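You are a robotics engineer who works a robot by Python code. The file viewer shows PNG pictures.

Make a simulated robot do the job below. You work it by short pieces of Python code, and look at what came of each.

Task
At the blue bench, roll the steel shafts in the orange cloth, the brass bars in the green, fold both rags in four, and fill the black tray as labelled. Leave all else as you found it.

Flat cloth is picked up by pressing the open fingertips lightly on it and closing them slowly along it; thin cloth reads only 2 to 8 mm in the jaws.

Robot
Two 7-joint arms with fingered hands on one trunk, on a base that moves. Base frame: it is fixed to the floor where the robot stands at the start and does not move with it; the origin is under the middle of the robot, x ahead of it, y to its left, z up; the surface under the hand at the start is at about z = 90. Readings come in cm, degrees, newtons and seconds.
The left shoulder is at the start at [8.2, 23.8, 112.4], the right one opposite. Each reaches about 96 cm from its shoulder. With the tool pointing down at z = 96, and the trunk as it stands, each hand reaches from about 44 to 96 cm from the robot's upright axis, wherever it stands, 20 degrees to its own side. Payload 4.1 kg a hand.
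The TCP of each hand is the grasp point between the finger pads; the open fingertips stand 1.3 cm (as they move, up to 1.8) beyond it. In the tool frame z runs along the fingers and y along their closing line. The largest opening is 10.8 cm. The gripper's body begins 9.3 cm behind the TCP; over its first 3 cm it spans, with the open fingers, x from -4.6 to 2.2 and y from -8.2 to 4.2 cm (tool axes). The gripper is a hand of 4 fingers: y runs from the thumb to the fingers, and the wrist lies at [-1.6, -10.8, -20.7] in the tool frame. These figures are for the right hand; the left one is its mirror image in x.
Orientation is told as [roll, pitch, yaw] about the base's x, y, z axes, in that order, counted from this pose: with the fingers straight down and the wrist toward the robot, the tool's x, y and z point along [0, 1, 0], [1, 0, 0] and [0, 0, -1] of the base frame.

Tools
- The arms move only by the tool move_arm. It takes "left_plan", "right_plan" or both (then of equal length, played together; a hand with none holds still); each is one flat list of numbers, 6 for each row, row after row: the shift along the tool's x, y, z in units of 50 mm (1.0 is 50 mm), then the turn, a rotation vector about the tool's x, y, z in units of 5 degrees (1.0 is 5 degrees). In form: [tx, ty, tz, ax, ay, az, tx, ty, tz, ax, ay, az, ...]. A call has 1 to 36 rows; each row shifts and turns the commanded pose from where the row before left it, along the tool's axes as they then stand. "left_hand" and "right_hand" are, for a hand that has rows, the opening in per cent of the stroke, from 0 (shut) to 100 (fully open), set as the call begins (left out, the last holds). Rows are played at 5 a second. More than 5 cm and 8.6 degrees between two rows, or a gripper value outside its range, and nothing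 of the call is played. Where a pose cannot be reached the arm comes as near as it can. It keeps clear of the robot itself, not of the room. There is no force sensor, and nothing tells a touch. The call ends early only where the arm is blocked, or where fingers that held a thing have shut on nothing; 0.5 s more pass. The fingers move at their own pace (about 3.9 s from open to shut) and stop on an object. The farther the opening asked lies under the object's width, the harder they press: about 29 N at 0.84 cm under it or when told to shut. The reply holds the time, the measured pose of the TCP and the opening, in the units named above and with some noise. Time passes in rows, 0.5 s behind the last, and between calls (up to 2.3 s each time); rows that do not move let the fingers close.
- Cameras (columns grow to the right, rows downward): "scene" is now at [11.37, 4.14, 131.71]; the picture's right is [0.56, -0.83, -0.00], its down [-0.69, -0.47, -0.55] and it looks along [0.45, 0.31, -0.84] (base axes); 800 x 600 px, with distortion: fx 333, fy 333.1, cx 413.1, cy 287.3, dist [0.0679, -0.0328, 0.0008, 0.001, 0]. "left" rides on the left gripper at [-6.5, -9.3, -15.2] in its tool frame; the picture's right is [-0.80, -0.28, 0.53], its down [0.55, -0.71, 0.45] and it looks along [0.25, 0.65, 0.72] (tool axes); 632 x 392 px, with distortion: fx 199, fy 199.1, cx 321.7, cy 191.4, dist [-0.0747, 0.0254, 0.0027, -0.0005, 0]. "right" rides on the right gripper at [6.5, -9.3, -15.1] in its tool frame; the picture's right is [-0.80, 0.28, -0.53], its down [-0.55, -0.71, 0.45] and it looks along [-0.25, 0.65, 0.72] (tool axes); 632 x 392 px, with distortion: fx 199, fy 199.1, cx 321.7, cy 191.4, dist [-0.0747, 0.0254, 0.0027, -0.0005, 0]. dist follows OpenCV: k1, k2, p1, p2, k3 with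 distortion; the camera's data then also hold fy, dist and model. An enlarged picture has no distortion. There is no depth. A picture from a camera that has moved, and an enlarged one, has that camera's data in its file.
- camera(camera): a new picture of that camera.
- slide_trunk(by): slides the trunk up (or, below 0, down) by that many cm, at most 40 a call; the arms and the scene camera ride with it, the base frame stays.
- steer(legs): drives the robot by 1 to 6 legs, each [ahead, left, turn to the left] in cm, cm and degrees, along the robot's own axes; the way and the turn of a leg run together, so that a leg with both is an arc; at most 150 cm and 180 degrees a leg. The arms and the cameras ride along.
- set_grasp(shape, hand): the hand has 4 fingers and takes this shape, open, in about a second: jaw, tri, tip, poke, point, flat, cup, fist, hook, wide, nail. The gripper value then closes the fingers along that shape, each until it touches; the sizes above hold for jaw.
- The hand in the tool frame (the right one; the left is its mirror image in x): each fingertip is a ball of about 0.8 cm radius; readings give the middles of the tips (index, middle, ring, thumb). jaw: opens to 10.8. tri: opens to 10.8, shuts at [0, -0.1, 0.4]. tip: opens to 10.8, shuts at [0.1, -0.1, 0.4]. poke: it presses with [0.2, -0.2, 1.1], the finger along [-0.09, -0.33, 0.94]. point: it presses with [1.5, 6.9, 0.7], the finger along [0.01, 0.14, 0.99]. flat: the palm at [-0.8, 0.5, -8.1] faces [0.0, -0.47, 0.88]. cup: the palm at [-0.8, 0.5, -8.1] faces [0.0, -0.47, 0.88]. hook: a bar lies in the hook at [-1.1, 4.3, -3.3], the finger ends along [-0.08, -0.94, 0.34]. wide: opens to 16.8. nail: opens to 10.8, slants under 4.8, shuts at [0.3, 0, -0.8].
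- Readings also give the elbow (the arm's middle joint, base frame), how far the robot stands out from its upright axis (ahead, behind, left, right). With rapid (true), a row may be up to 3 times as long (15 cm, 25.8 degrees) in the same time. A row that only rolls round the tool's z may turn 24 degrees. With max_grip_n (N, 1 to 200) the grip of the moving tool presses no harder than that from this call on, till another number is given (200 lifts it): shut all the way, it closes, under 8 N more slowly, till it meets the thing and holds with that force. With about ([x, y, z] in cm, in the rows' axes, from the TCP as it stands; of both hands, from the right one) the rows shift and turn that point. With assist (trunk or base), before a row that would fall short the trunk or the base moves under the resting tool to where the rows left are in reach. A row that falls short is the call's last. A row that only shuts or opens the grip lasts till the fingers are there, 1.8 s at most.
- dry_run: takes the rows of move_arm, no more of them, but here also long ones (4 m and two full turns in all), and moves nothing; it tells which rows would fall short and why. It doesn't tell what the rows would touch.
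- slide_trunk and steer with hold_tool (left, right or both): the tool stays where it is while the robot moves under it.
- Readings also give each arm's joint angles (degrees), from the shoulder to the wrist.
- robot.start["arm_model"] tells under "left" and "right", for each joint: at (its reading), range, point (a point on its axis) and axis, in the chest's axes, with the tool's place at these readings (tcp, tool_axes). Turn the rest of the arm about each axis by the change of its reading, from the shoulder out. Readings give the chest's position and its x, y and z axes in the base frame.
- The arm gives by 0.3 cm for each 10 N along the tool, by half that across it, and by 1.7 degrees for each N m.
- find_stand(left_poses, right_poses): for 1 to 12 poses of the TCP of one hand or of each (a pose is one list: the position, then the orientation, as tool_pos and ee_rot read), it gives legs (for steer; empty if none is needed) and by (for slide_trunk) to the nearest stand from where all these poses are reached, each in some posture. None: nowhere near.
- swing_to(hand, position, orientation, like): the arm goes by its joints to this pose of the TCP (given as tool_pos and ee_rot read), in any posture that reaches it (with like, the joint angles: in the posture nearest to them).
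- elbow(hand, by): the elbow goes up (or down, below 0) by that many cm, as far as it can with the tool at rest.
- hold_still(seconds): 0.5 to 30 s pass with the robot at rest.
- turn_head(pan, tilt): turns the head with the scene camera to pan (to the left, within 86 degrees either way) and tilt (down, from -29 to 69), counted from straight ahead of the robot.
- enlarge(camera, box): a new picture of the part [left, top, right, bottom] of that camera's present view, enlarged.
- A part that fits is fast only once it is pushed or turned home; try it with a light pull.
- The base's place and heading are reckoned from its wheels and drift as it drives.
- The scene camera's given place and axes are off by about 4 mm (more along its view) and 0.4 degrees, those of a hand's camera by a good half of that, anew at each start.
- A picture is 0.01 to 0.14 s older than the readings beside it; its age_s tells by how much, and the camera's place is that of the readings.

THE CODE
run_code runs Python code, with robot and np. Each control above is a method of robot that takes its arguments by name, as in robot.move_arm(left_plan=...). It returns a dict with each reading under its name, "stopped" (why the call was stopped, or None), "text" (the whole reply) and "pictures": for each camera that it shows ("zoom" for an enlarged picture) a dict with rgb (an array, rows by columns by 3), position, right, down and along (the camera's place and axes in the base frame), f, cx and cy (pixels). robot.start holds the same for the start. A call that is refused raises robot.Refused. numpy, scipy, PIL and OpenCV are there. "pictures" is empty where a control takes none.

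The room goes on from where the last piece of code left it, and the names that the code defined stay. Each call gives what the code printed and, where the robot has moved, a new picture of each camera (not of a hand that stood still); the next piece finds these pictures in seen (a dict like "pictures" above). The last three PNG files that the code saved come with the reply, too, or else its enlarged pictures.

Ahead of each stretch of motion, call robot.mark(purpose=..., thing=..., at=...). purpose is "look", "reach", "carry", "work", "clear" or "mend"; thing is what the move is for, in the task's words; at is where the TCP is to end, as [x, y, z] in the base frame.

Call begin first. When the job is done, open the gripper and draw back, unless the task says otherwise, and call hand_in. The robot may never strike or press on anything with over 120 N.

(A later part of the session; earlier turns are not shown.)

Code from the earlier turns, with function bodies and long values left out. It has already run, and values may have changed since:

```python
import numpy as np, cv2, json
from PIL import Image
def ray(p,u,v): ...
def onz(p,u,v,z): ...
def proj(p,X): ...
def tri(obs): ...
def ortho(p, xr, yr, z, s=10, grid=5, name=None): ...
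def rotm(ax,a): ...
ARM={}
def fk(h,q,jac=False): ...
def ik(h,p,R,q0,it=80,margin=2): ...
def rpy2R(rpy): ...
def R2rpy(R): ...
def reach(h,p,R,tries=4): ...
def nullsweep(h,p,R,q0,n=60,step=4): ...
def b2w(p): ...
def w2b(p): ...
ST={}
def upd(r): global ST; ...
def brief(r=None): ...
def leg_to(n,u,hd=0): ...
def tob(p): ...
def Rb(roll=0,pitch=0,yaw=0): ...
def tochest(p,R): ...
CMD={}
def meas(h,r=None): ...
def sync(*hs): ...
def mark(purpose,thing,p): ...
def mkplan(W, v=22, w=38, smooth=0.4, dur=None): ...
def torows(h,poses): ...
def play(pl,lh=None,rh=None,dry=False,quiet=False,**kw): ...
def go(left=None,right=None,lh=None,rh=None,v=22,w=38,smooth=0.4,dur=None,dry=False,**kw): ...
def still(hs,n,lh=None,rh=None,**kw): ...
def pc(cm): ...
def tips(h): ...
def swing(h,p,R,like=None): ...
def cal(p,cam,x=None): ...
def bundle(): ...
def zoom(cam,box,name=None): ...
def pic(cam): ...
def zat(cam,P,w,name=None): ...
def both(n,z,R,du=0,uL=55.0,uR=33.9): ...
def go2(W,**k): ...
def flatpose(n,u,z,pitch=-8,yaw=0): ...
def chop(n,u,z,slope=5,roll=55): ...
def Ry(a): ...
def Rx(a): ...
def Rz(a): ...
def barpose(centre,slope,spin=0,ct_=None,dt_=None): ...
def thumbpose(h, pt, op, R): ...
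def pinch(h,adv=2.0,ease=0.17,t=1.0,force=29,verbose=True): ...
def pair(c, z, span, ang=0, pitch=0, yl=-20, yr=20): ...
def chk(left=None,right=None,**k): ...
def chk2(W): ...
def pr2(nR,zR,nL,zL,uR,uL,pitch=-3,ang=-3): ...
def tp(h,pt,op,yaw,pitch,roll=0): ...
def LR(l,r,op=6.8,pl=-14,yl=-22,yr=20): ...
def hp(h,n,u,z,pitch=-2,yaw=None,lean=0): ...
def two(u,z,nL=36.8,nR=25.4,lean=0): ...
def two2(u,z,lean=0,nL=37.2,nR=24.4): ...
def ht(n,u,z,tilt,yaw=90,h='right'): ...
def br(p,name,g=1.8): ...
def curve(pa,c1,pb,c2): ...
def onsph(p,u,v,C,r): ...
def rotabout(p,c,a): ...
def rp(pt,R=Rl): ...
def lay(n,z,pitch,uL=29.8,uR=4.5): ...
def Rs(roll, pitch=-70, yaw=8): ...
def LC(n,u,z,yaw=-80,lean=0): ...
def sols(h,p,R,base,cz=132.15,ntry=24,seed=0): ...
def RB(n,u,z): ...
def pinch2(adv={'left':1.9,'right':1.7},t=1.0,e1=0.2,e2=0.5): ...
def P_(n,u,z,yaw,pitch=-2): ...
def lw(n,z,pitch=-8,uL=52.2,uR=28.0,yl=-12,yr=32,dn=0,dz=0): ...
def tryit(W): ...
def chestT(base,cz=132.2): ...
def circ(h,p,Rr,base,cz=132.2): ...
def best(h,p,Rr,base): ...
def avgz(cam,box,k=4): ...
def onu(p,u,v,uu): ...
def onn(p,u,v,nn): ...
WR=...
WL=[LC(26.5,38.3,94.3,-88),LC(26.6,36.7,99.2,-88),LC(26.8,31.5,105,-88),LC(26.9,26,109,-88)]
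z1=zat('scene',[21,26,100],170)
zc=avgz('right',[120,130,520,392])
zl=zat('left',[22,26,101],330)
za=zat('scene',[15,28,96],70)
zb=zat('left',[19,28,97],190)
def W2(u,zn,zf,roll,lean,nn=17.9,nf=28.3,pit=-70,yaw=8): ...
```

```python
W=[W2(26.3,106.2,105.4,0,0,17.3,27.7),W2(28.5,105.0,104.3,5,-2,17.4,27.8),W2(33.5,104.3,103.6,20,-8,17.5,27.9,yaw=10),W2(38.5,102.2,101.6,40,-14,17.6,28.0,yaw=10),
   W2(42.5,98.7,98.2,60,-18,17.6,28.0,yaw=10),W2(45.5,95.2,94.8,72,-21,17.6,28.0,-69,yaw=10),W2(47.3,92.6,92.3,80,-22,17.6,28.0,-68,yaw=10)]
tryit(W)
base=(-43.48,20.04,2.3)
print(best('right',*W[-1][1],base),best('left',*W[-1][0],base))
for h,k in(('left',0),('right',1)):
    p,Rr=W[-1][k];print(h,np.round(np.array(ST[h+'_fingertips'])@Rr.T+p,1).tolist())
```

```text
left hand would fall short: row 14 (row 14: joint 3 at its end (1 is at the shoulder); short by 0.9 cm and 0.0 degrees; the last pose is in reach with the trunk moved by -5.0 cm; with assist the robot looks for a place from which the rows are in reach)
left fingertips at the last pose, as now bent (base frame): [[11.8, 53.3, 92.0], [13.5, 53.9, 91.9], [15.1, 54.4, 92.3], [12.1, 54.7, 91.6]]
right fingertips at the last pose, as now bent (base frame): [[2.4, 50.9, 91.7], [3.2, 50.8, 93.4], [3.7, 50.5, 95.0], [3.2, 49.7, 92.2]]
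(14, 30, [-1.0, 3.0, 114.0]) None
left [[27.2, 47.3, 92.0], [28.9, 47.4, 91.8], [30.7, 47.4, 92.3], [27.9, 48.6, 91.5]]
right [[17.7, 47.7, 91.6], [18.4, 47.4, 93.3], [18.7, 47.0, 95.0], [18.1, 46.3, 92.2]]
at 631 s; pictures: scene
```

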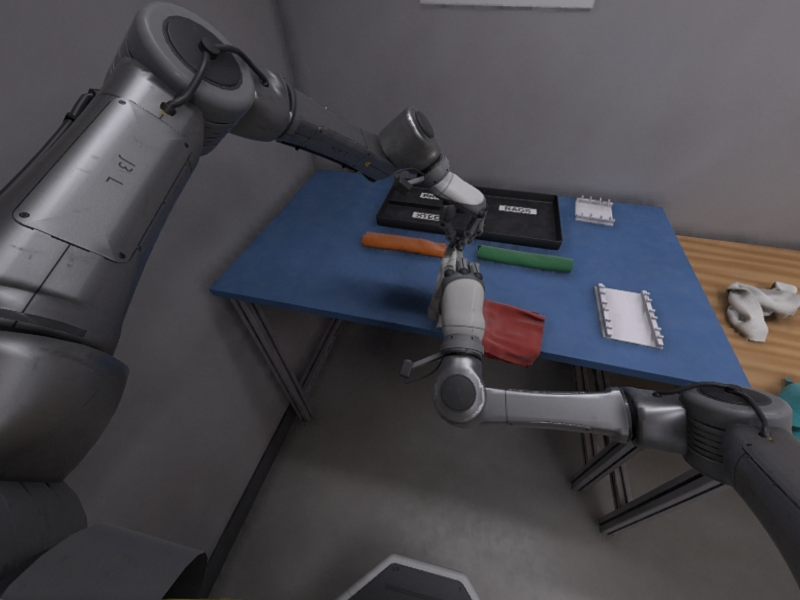

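```python
def W2(u,zn,zf,roll,lean,nn=17.9,nf=28.3,pit=-70,yaw=8,yl=-88):
    return LC(nf,u,zf,yl,lean),(np.array([nn,u,zn]),Rs(roll,pit,yaw))
W=[W2(26.3,106.2,105.4,0,0,17.3,27.7),W2(28.5,105.0,104.3,5,-2,17.4,27.8,yl=-86),W2(33.5,104.3,103.6,20,-8,17.5,27.9,yaw=10,yl=-83),W2(38.5,102.2,101.6,40,-13,17.6,28.0,yaw=10,yl=-80),
   W2(42.5,98.7,98.2,60,-16,17.6,28.0,yaw=10,yl=-78),W2(45.5,95.2,94.8,72,-18,17.6,28.0,-69,yaw=10,yl=-76),W2(47.3,92.6,92.3,80,-19,17.6,28.0,-68,yaw=10,yl=-75)]
tryit(W)
print(best('left',*W[-1][0],base))
```

```text
ok
(14, 43, [-6.0, 63.0, 118.0])
at 631 s; pictures: scene
```

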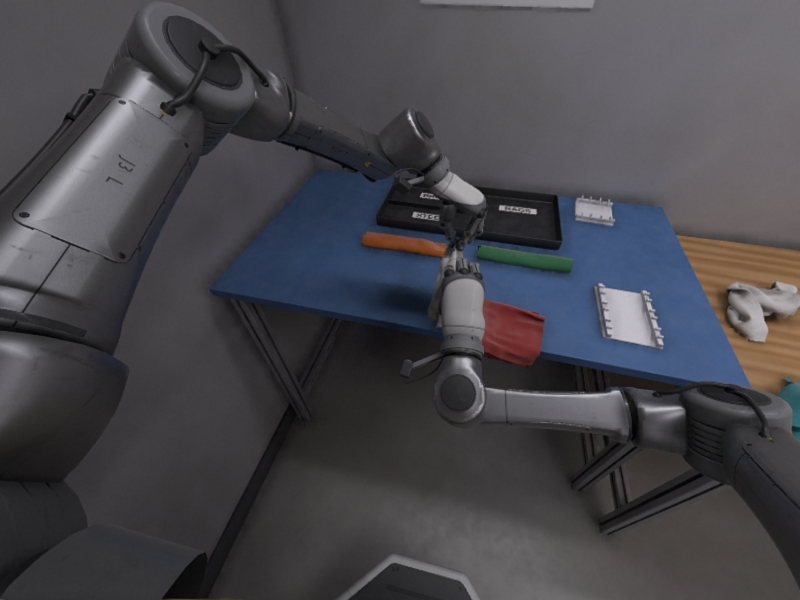

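```python
mark('work','white rag',W[3][1][0])
go2(W[:4],v=[8,6,9,9],smooth=0.4)
ps=pic('scene');z1=zat('scene',[20,34,95],150);br(z1,'a.png',1.3)
pr=pic('right');br(pr,'b.png',2.0)
pl=pic('left');br(pl,'c.png',1.3)
```

```text
left t 633.8 at [28.0, 38.56, 101.57] err [0.0, 0.06, -0.03] [0.0, -0.2, 0.0] open 0.0 elb [ -2.17  63.28 133.9 ] q [83, 48, -118, 64, 8, 49, 70]
right t 633.8 at [17.51, 38.5, 102.22] err [-0.09, -0.0, 0.02] [0.2, 0.2, 0.1] open 0.0 elb [ -0.21  -4.65 114.6 ] q [62, 17, -102, 88, -52, -71, 87]
at 634 s; pictures: scene, right, left, a.png, b.png, c.png
```

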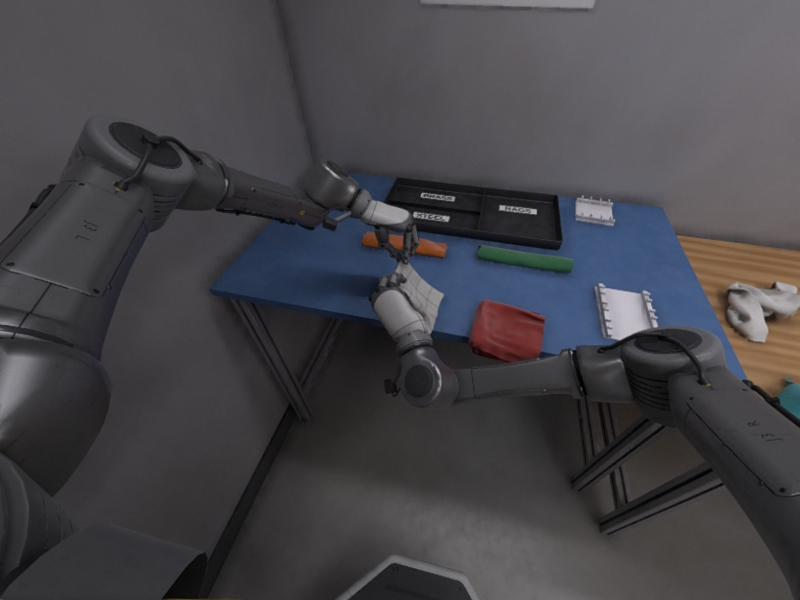

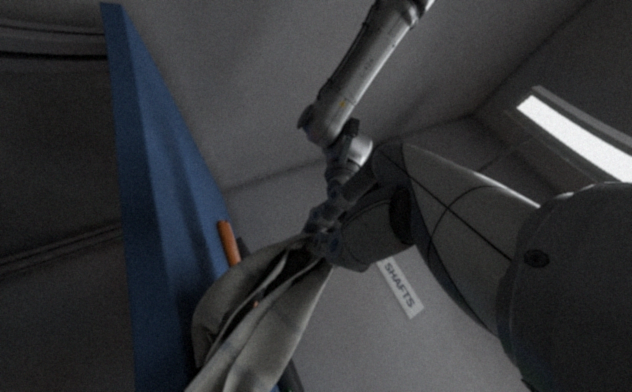

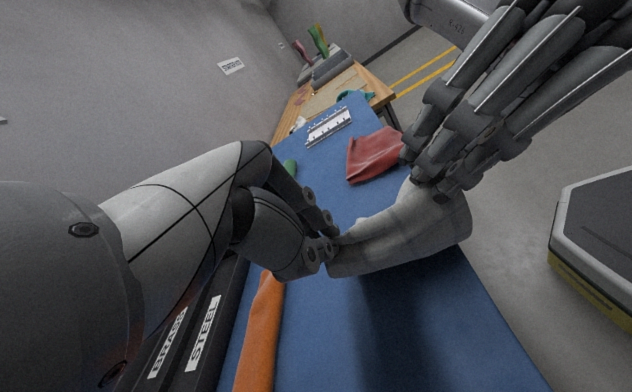

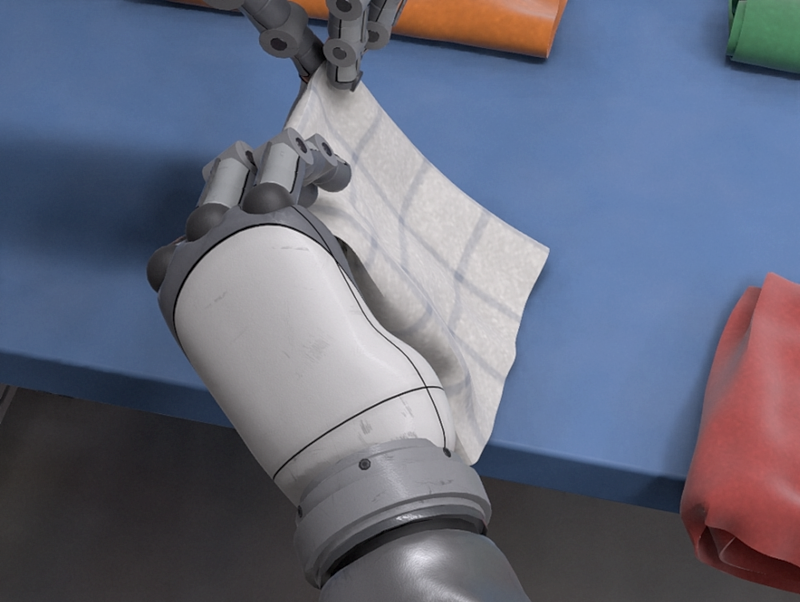

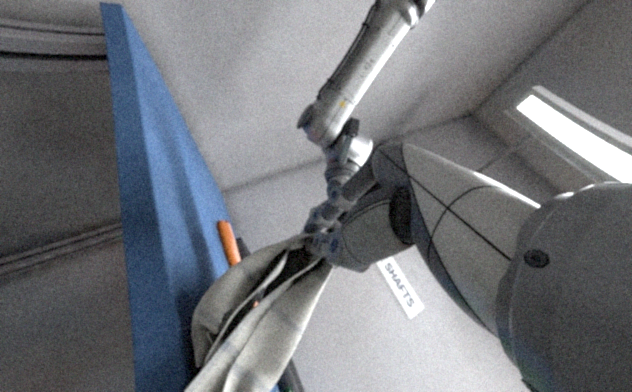

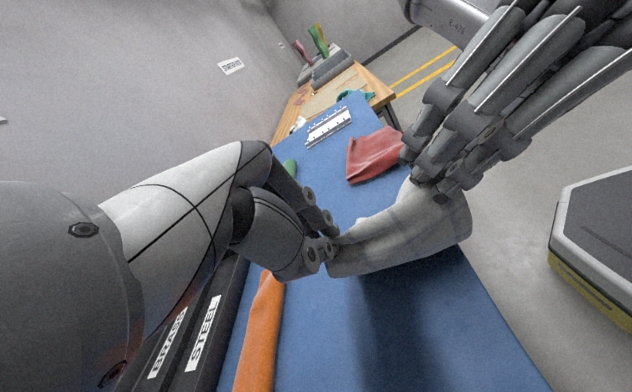

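```python
print([onz(z1,u,v,90.3).round(1).tolist() for u,v in[(548,250),(515,345),(478,460)]])
chk2(W[4:])
mark('work','white rag',W[-1][1][0])
go2(W[4:],v=[9,8,6],smooth=0.4)
ps=pic('scene');z1=zat('scene',[21,39,91],140);br(z1,'a.png',1.3)
pr=pic('right');br(pr,'b.png',2.0)
pl=pic('left');br(pl,'c.png',1.3)
```

```text
[[28.9, 28.9, 90.3], [22.7, 29.3, 90.3], [15.9, 29.6, 90.3]]
left t 636.7 at [28.07, 47.37, 92.33] err [0.07, 0.07, 0.03] [0.1, -0.1, 0.1] open 0.0 elb [ -3.89  63.82 124.  ] q [68, 44, -116, 43, 16, 62, 62]
right t 636.7 at [17.51, 47.35, 92.6] err [-0.09, 0.05, 0.0] [0.0, 0.2, 0.0] open 0.0 elb [  0.69   4.5  117.9 ] q [71, 5, -113, 72, -36, -49, 66]
at 637 s; pictures: scene, right, left, a.png, b.png, c.png
```

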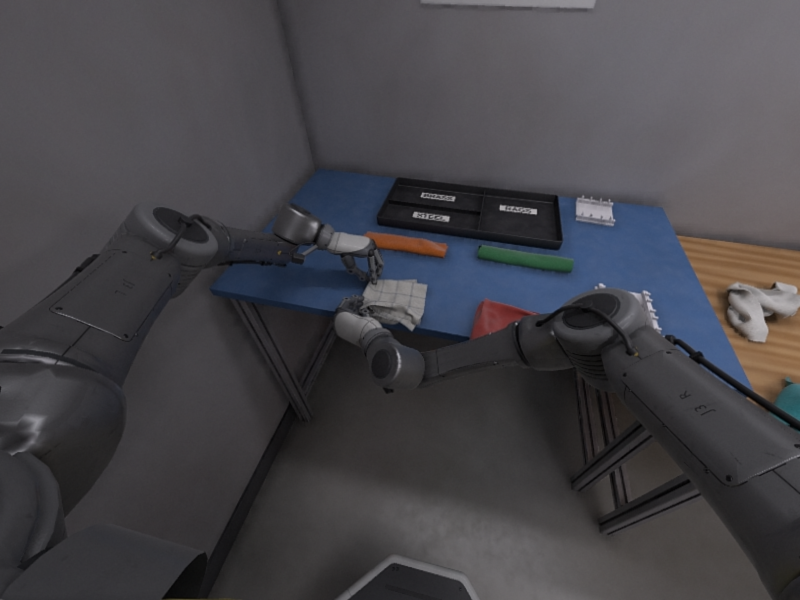

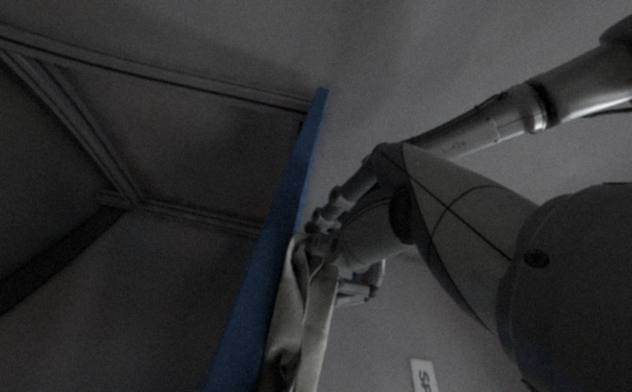

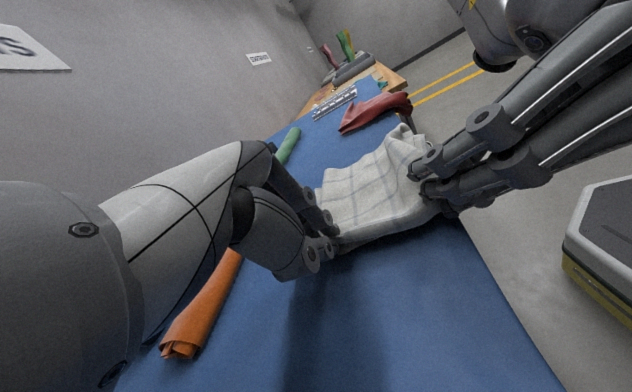

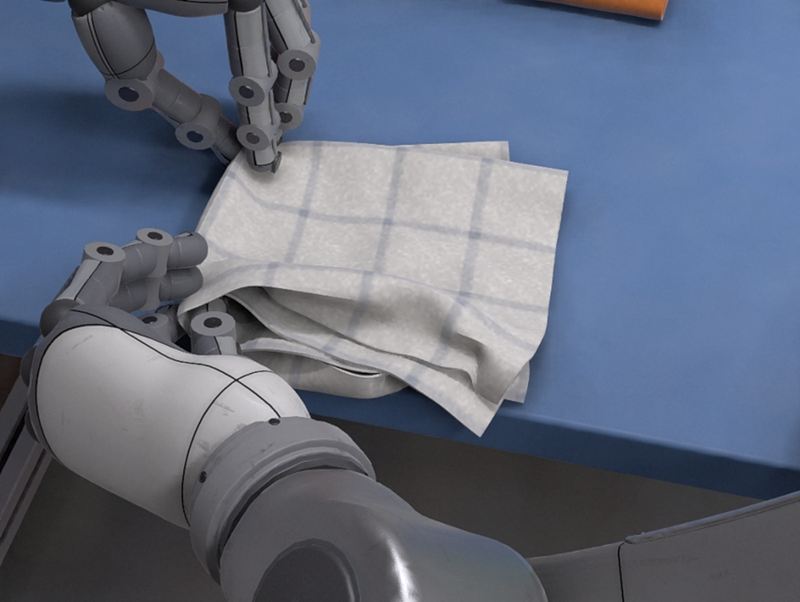

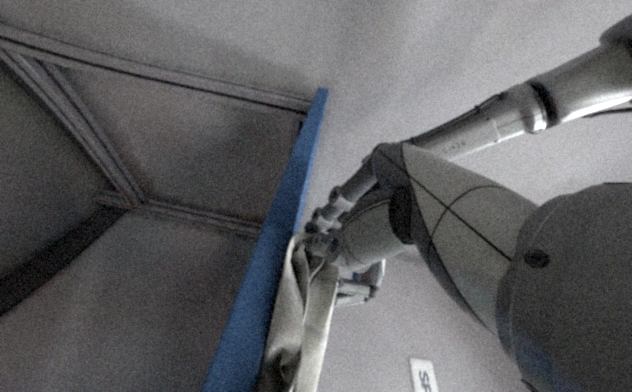

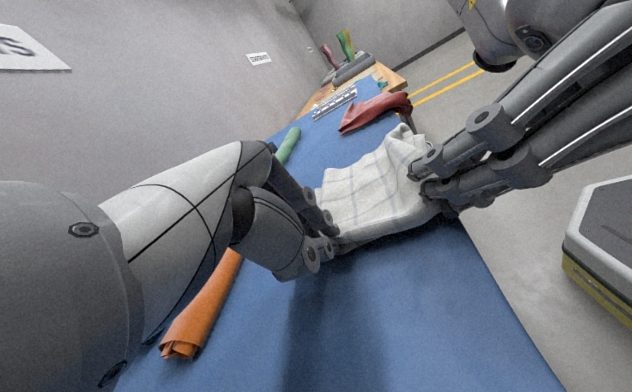

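```python
za=zat('scene',[20,38,91],90);br(za,'a.png',1.4)
zb=avgz('right',[210,220,400,392]);br(zb,'b.png',2.8)
zl=zat('left',[20,38,92],170);br(zl,'c.png',1.4)
print([onz(z1,u,v,90.3).round(1).tolist() for u,v in[(568,172),(508,142),(524,402),(481,436),(380,397)]])
```

```text
[[31.1, 33.7, 90.3], [32.4, 36.9, 90.3], [17.7, 32.6, 90.3], [15.6, 33.9, 90.3], [16.5, 38.5, 90.3]]
at 637 s; pictures: a.png, b.png, c.png
```

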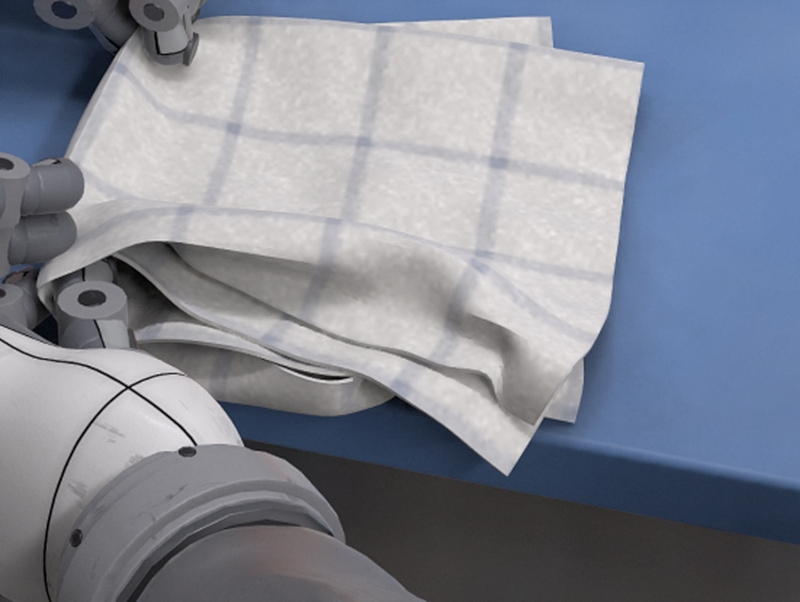

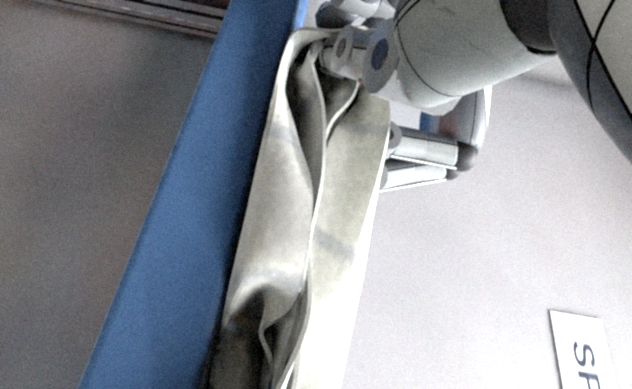

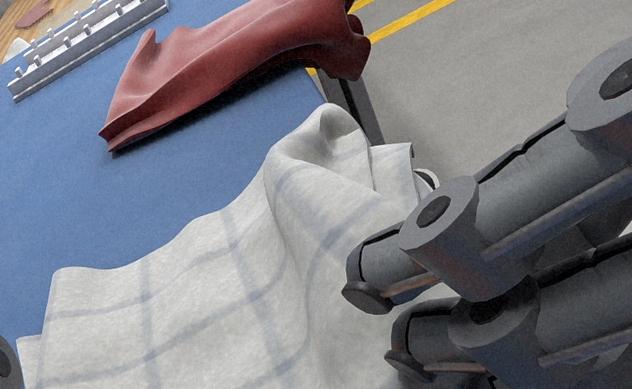

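```python
p,Rr=CMD['right']
WR=[(np.array([17.2,47.9,92.6]),Rr),(np.array([13.0,48.0,92.5]),Rr),(np.array([9.5,46.5,92.5]),Rs(65,-68,10))]
chk(right=WR)
mark('clear','white rag',WR[-1][0])
go(right=WR,rh=16,dur=[0.6,1.2,0.6],smooth=0.3)
ps=pic('scene');za=zat('scene',[21,40,91],110);br(za,'a.png',1.3)
zb=avgz('right',[170,140,430,392]);br(zb,'b.png',2.8)
zl=zat('left',[20,40,92],220);br(zl,'c.png',1.4)
```

```text
right t 640.7 at [9.47, 46.55, 92.56] err [-0.03, 0.05, 0.06] [-0.2, -0.0, 0.2] open 1.84 elb [ -2.05   3.48 112.7 ] q [62, 4, -112, 80, -43, -66, 69]
at 641 s; pictures: scene, right, a.png, b.png, c.png
```

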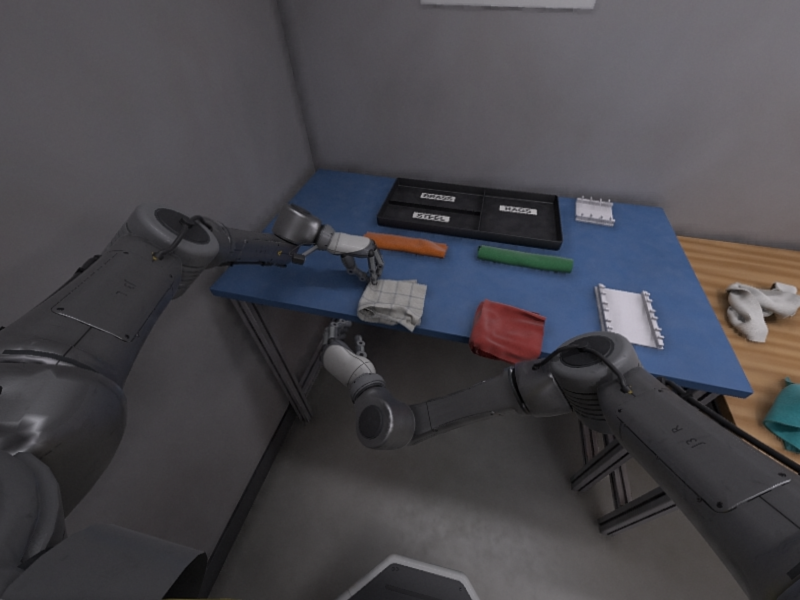

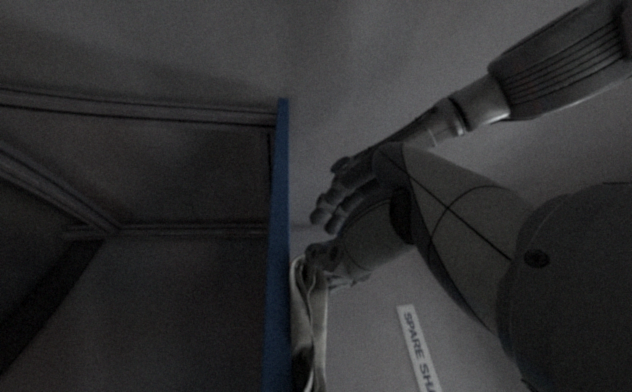

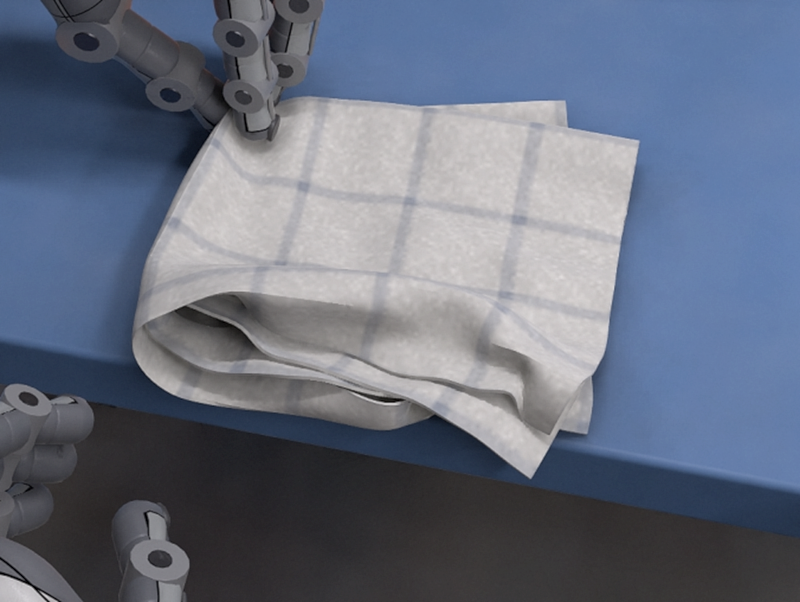

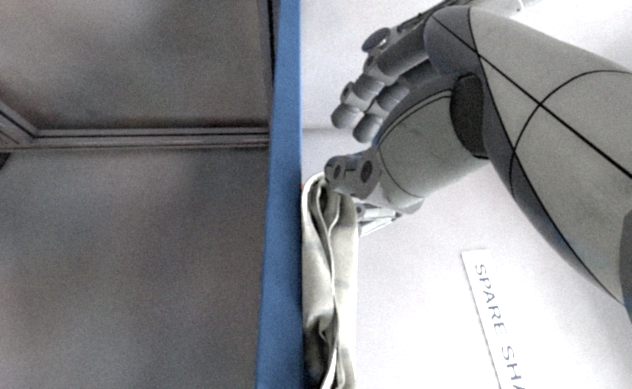

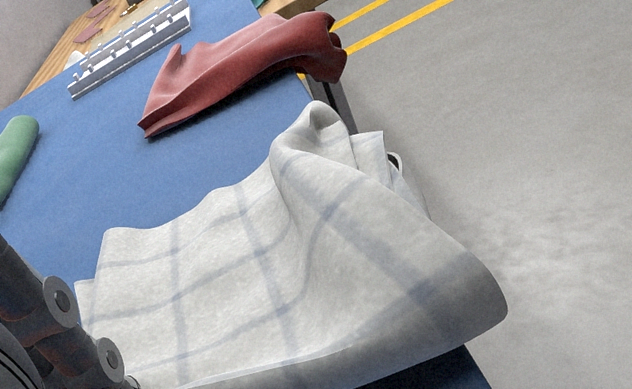

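```python
print('apex',tri([(za,133,338),(zl,507,312)]))
for nm,q in[('bot out 1',(180,398)),('bot out 2',(300,415)),('bot bulge',(395,429)),('corner3',(587,434))]: print(nm,[onz(za,*q,zz).round(1).tolist() for zz in(90.2,91)])
zs=zat('scene',[16,45,91],55);br(zs,'a.png',1.5)
zr=avgz('right',[270,235,360,330],6);br(zr,'b.png',3.0)
print(zr['position'])
print('cornerTI',tri([(za,531,478),(zl,383,131)]),'ridge top',tri([(za,492,345),(zl,316,102)]))
```

```text
apex (array([16.67, 47.93, 91.58]), [0.14, 0.14])
bot out 1 [[15.8, 46.0, 90.2], [15.2, 45.7, 91.0]]
bot out 2 [[16.1, 41.9, 90.2], [15.5, 41.7, 91.0]]
bot bulge [[16.3, 38.7, 90.2], [15.7, 38.5, 91.0]]
corner3 [[17.6, 32.6, 90.2], [17.0, 32.5, 91.0]]
[-6.91 37.79 88.72]
cornerTI (array([15.81, 33.91, 90.04]), [0.19, 0.19]) ridge top (array([18.05, 35.78, 93.6 ]), [0.18, 0.18])
at 641 s; pictures: a.png, b.png
```

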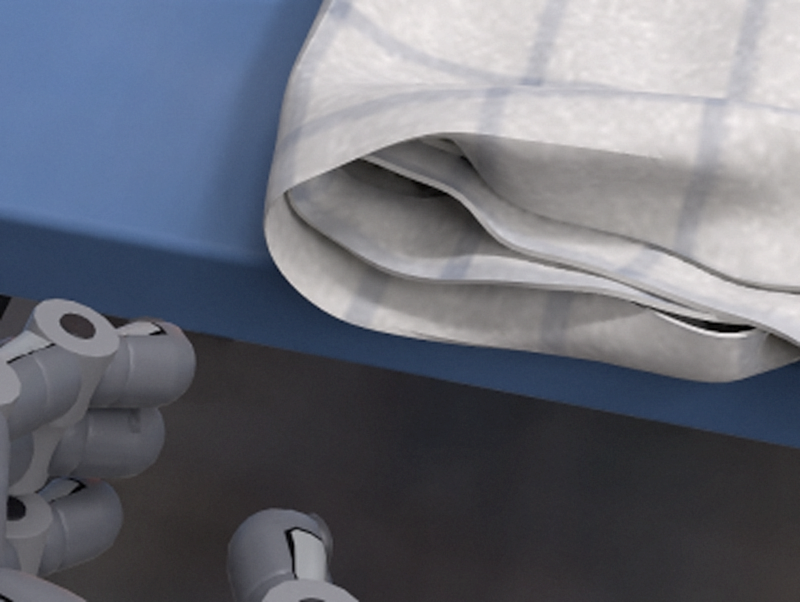

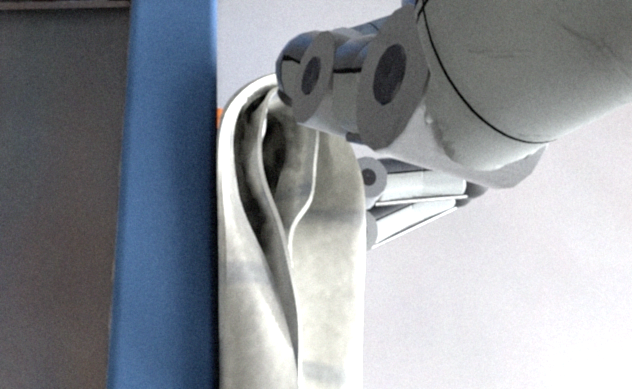

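```python
for nm,q in[('outer apex',(268,75)),('inner apex',(275,90)),('hole',(285,150)),('in-bot',(263,150)),('in-top',(316,150)),('join',(290,245)),('top sil',(360,170)),('bot',(222,150))]: print(nm,onn(zr,*q,16.8),onn(zr,*q,18))
print(tri([(zs,290,197),(zr,277,88)]),tri([(zs,500,238),(zr,290,243)]))
base2=(-9,9,0)
for cz in(132.2,122,116):
  print('cz',cz)
  for nm,h,(p,Rr) in[('Lstart','left',LC(70.5,-1,107.5,-85,-15)),('Lend','left',LC(70.5,19.5,92.3,-75,-25)),('Rstart','right',(np.array([60,-1,108]),Rs(25,-55,8))),('Rend','right',(np.array([60,19.5,92.8]),Rs(80,-48,5)))]:
    S=sols(h,p,Rr,base2,cz=cz,ntry=10)
    if S:
        m=ARM[h];mg=[np.min(np.minimum(q-m['rng'][:,0],m['rng'][:,1]-q)) for q,e in S];k=int(np.argmax(mg));print('  ',nm,len(S),round(mg[k]),np.round(S[k][0]),np.round(S[k][1]))
    else: print('  ',nm,None)
```

```text
outer apex [16.8 47.5 91.3] [18.  48.  91.4]
inner apex [16.8 47.  91.5] [18.  47.5 91.6]
hole [16.8 45.2 91.7] [18.  45.6 91.8]
in-bot [16.8 45.2 91. ] [18.  45.6 91.1]
in-top [16.8 45.1 92.6] [18.  45.5 92.8]
join [16.8 42.6 91.6] [18.  42.9 91.8]
top sil [16.8 44.5 93.8] [18.  44.8 94.1]
bot [16.8 45.3 89.8] [18.  45.7 89.9]
(array([17.4 , 47.45, 91.61]), [0.15, 0.15]) (array([17.28, 43.13, 91.77]), [0.33, 0.33])
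cz 132.2
   Lstart None
   Lend None
   Rstart 10 38 [ 65.  55. -99. 106. -46. -55. 111.] [ 29. -39. 126.]
   Rend 10 49 [ 61.  26. -92.  82. -15. -25.  39.] [ 33. -22. 116.]
cz 122
   Lstart None
   Lend 10 38 [ 63.  23. -20.  40.  98. -74. -66.] [ 35.  40. 110.]
   Rstart 10 29 [  77.   62. -101.  115.  -34.  -55.  107.] [ 28. -40. 124.]
   Rend 10 49 [ 73.  32. -94.  95.  -1. -31.  36.] [ 36. -24. 115.]
cz 116
   Lstart None
   Lend 10 46 [ 67.  32. -38.  48. 114. -68. -60.] [ 35.  44. 108.]
   Rstart 10 25 [  84.   65. -101.  119.  -27.  -53.  104.] [ 28. -40. 123.]
   Rend 10 43 [ 79.  35. -94. 101.   7. -33.  34.] [ 37. -25. 114.]
at 641 s; pictures: none, as the robot has not moved
```

```python
Rr=Rs(80,-72,8)
def byth(pt,op,Rr): return np.array(pt,float)-Rr@np.array([-0.1,-(op/2+0.74),0.27]),Rr
WR=[byth((14.5,45.6,92.0),2.7,Rr),byth((18.4,45.7,91.85),2.7,Rr)]
print(WR[-1][0],np.round(np.array([[0.9,2.09,0.4],[-1,2.09,0.4],[-2.8,2.09,0]])@Rr.T+WR[-1][0],1))
chk(right=WR)
mark('reach','white rag',WR[-1][0])
go(right=WR,rh=25,v=[8,5],smooth=0.3)
ps=pic('scene');zs=zat('scene',[17,45,91],70);br(zs,'a.png',1.4)
zr=avgz('right',[260,200,380,320],5);br(zr,'b.png',3.0)
zl=zat('left',[19,46,92],150);br(zl,'c.png',1.4)
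```

```text
[17.94 47.73 92.18] [[17.8 50.  91.6]
 [18.5 49.7 93.3]
 [18.7 49.4 95.2]]
right t 643.0 at [17.84, 47.79, 92.2] err [-0.1, 0.06, 0.02] [-0.0, -0.1, -0.1] open 2.69 elb [ -0.35   5.88 116.6 ] q [69, 3, -114, 68, -38, -53, 66]
at 643 s; pictures: scene, right, a.png, b.png, c.png
```

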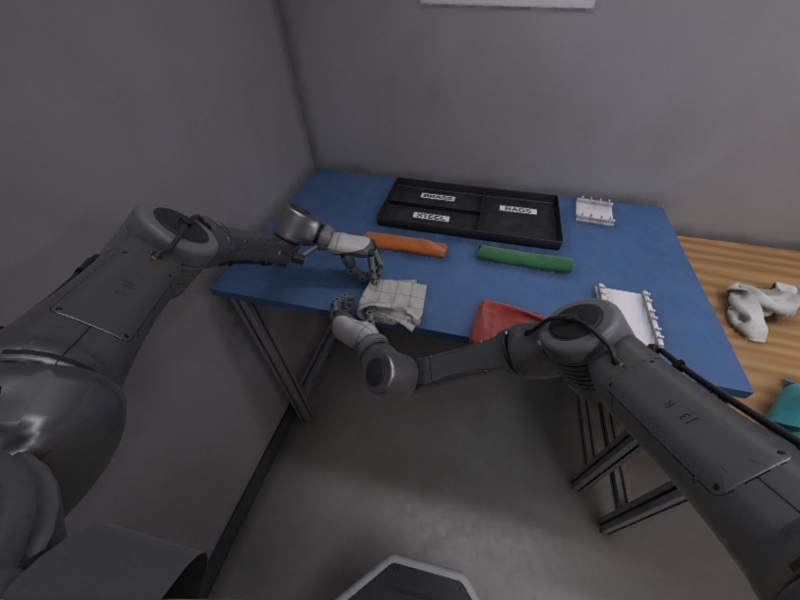

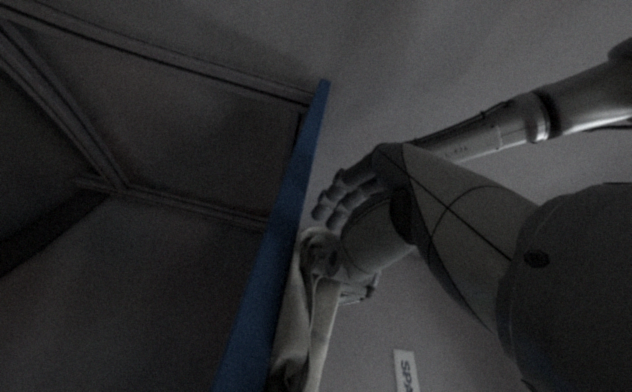

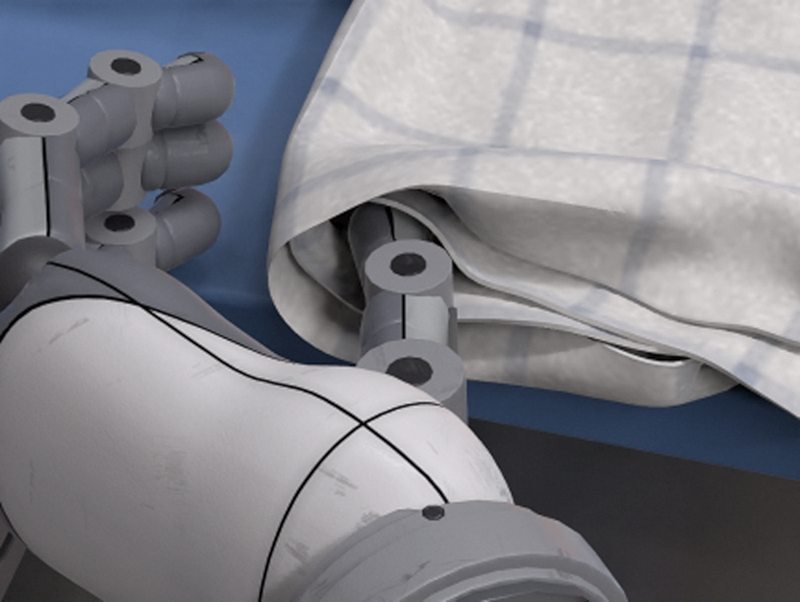

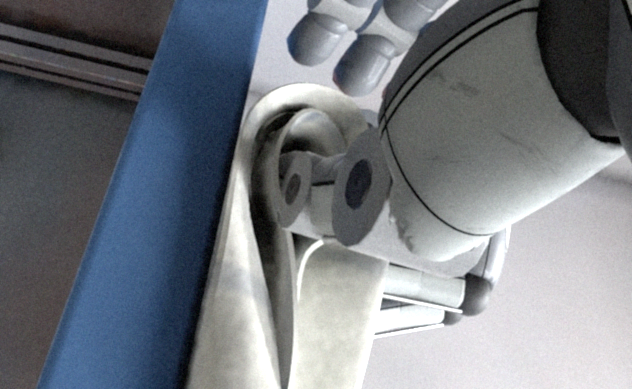

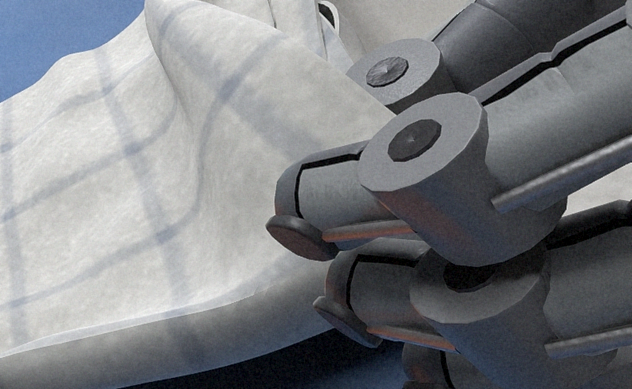

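```python
WR=[(np.array([18.7,47.7,92.5]),Rs(74,-70,8)),(None,None)]
chk(right=WR)
mark('reach','white rag',WR[0][0])
go(right=WR,rh=0,dur=[0.9,0.5],smooth=0.2,max_grip_n=29)
print(ST['right_fingertips'])
def W3(u,zn,zf,roll,lean,nn,nf,pit=-70,yaw=8,yl=-80,pl=0,du=0):
    p,Rl=LC(nf,u+du,zf,yl,lean)
    return (p,Ry(pl)@Rl),(np.array([nn,u,zn]),Rs(roll,pit,yaw))
W=[W3(46,97,96.2,60,-15,18.8,28.1,-68,yl=-76),W3(41.5,104,102.8,35,-9,19,28.3,-64,yl=-76,pl=-4),W3(35,111.5,110,15,-5,19.5,28.8,-60,yl=-76,pl=-8)]
chk2(W)
mark('carry','white rag',W[-1][1][0])
go2(W,v=[7,11,11])
print(ST['left_fingertips'],ST['right_fingertips'])
ps=pic('scene');z1=zat('scene',[23,35,101],170);br(z1,'a.png',1.3)
zc=avgz('right',[120,130,520,392]);br(zc,'b.png',2.0)
zl=zat('left',[24,35,102],330);br(zl,'c.png',1.3)
```

```text
right t 645.1 at [18.58, 47.75, 92.52] err [-0.12, 0.05, 0.02] [-0.3, 0.0, 0.0] open 0.0 elb [ -0.59   5.43 115.8 ] q [68, 3, -112, 66, -40, -53, 70]
[[1.11, 0.5, 0.51], [-0.81, 0.34, 0.53], [-2.68, 0.09, 0.11], [0.13, -0.63, 0.41]]
left t 648.7 at [28.83, 35.04, 110.03] err [0.03, 0.04, 0.03] [-0.1, 0.1, -0.2] open 0.0 elb [ -2.92  62.89 142.6 ] q [97, 52, -122, 78, 2, 33, 80]
right t 648.7 at [19.42, 35.1, 111.49] err [-0.08, 0.1, -0.01] [-0.2, -0.1, 0.1] open 0.0 elb [ -0.5   -5.92 114.2 ] q [59, 19, -86, 100, -39, -82, 88]
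[[-0.76, -0.08, 0.37], [1.05, -0.1, 0.44], [2.69, 0.01, -0.01], [0.01, -1.42, 0.18]] [[1.11, 0.5, 0.51], [-0.84, 0.38, 0.61], [-2.68, 0.09, 0.11], [0.13, -0.63, 0.41]]
at 651 s; pictures: scene, right, left, a.png, b.png, c.png
```

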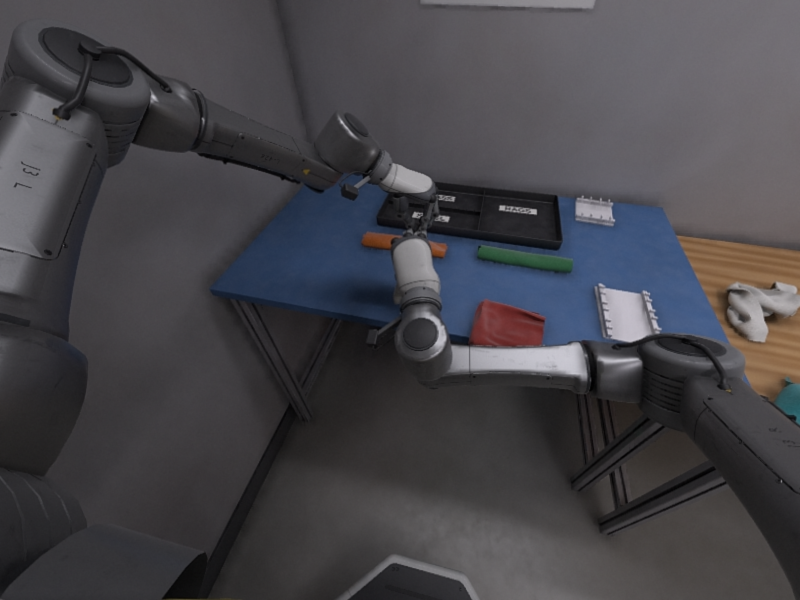

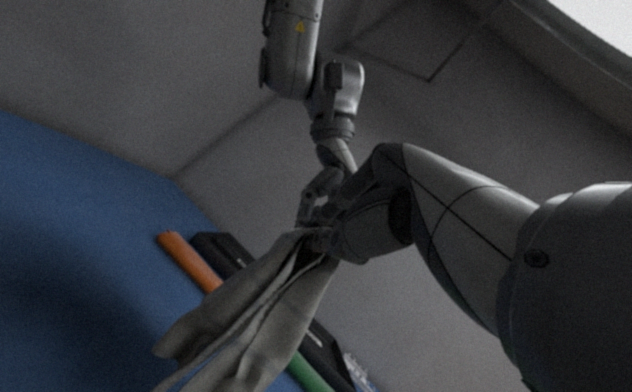

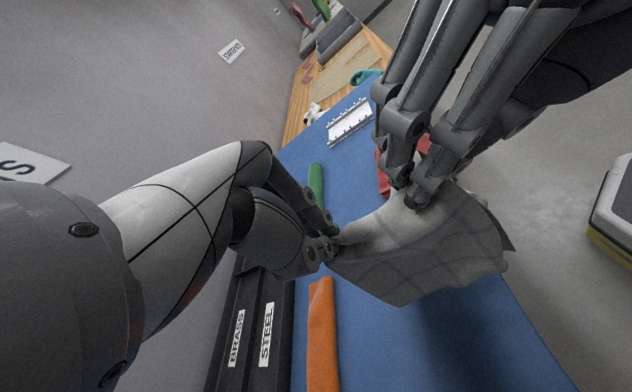

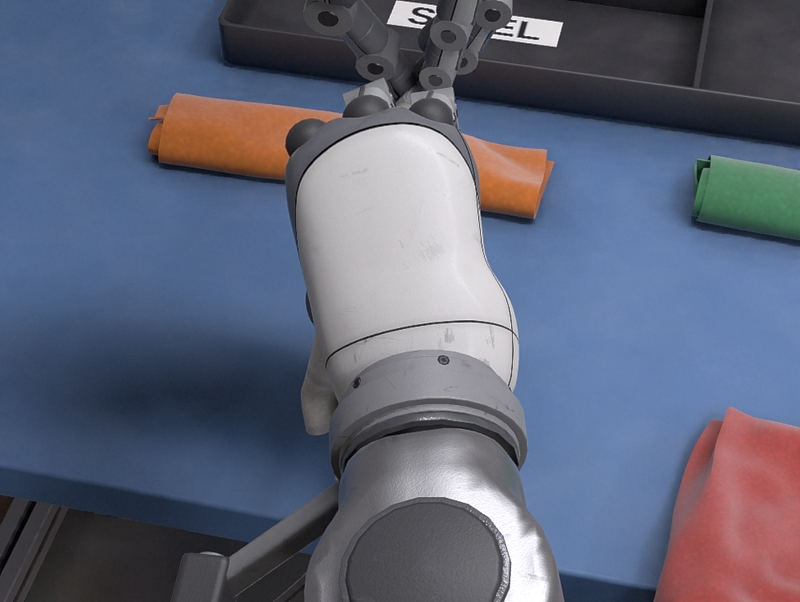

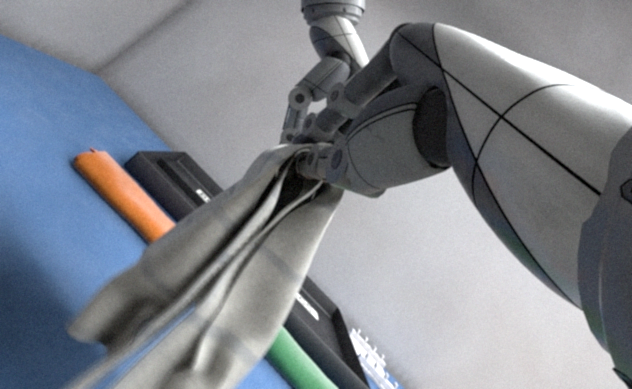

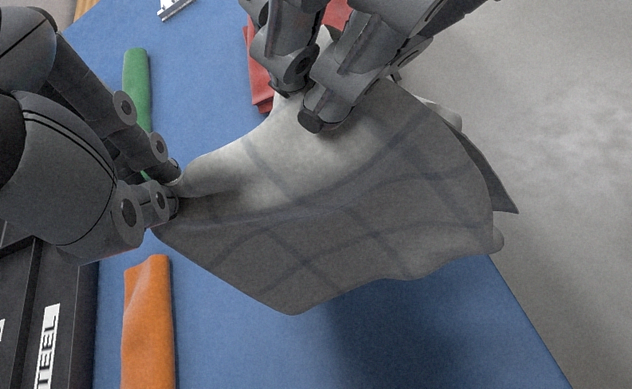

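```python
print('outer near',tri([(z1,312,433),(zc,72,333),(zl,502,243)]))
zt=zoom('scene',[450,170,590,260]);br(zt,'a.png',1.8)
zb=zat('left',[22,37,98],200);br(zb,'b.png',1.6)
zr=avgz('right',[130,250,330,392]);br(zr,'c.png',2.6)
```

```text
outer near (array([17.13, 38.02, 97.12]), [0.1, 0.12, 0.18])
at 651 s; pictures: a.png, b.png, c.png
```

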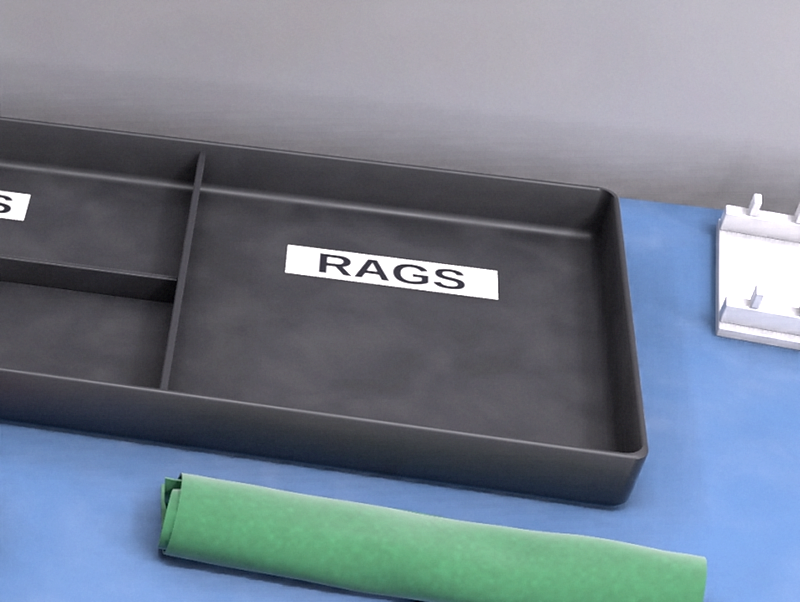

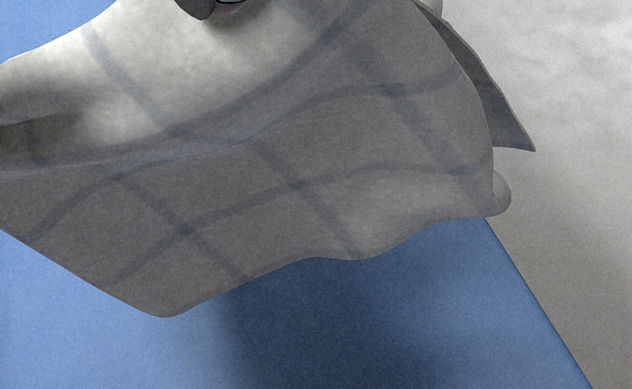

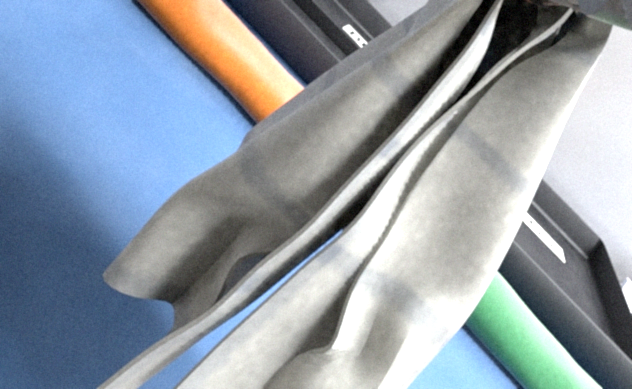

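```python
print('foot',[onz(zt,*q,89.9).round(1).tolist() for q in[(5,421),(300,463),(615,506)]])
for zz in(93.3,93.8): print('rim',zz,[onz(zt,*q,zz).round(1).tolist() for q in[(5,372),(163,390),(635,457),(646,440),(617,195),(600,188),(203,146),(5,119)]])
print('floor',[onz(zt,*q,90.3).round(1).tolist() for q in[(590,240),(205,196),(600,440),(286,274),(498,299),(498,270)]])
def mg_(h,p,Rr,base,cz):
    S=sols(h,p,Rr,base,cz=cz,ntry=8)
    if not S: return None
    m=ARM[h];mg=[np.min(np.minimum(q-m['rng'][:,0],m['rng'][:,1]-q)) for q,e in S];k=int(np.argmax(mg));return int(mg[k]),int(S[k][0][3])
Ws=W3(-3,108,107,25,-15,59.5,69.3,-52,yl=-70,pl=-15);We=W3(19.5,92.9,92.5,80,-25,59.5,69.3,-48,yl=-70,pl=-15,du=-1)
for base in[(-9,9,0),(-9,4,0),(-9,6,-10),(-7,8,-12)]:
  for cz in(132.2,124):
    print(base,cz,[mg_(h,*w[k],base,cz) for w in(Ws,We) for h,k in(('left',0),('right',1))])
```

```text
foot [[54.0, 31.3, 89.9], [54.2, 15.8, 89.9], [54.6, 0.0, 89.9]]
rim 93.3 [[53.6, 31.5, 93.3], [54.1, 23.3, 93.3], [54.2, 0.1, 93.3], [55.8, -0.5, 93.3], [79.3, -0.1, 93.3], [79.9, 0.8, 93.3], [79.0, 23.7, 93.3], [79.3, 35.8, 93.3]]
rim 93.8 [[52.9, 31.4, 93.8], [53.4, 23.3, 93.8], [53.5, 0.3, 93.8], [55.1, -0.3, 93.8], [78.4, 0.0, 93.8], [79.0, 1.0, 93.8], [78.1, 23.7, 93.8], [78.4, 35.7, 93.8]]
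floor [[79.2, 0.5, 90.3], [78.5, 23.1, 90.3], [59.5, 0.7, 90.3], [71.1, 17.7, 90.3], [71.5, 5.8, 90.3], [74.6, 5.8, 90.3]]
(-9, 9, 0) 132.2 [(46, 68), (36, 107), (45, 50), (50, 81)]
(-9, 9, 0) 124 [(48, 71), (28, 115), (54, 65), (50, 93)]
(-9, 4, 0) 132.2 [(52, 72), (36, 107), (45, 47), (43, 77)]
(-9, 4, 0) 124 [(55, 76), (28, 115), (54, 63), (48, 88)]
(-9, 6, -10) 132.2 [(59, 84), (44, 99), (52, 54), (33, 68)]
(-9, 6, -10) 124 [(56, 86), (36, 107), (60, 66), (38, 80)]
(-7, 8, -12) 132.2 [(54, 89), (42, 101), (63, 66), (34, 72)]
(-7, 8, -12) 124 [(51, 92), (34, 109), (65, 75), (39, 84)]
at 651 s; pictures: none, as the robot has not moved
```

```python
mark('carry','white rag',[53,20,111.5])
upd(robot.steer(legs=[leg_to(-10,8.5,0)]));sync();brief()
ps=pic('scene');Image.fromarray(ps['rgb']).resize((1200,900),Image.LANCZOS).save('a.png')
```

```text
t 654.3 stopped None | robot n,u,hd [-9.45  8.87] 0.6 out [77.0, 29.0, 50.0, 33.0] chest z 132.3
  left nuz [62.86, 21.72, 110.01] rpy [  6.5  -8.8 -78.9] open 0.0 jaw q [96.8, 51.9, -122.2, 77.8, 2.2, 32.9, 80.0] elb [ 31.97  50.52 142.6 ]
  right nuz [53.5, 22.01, 111.53] rpy [-24.  -56.9  34.4] open 0.0 jaw q [59.2, 19.1, -86.3, 100.4, -39.6, -81.8, 87.8] elb [ 32.27 -18.35 114.2 ]
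at 655 s; pictures: scene, right, left, a.png
```

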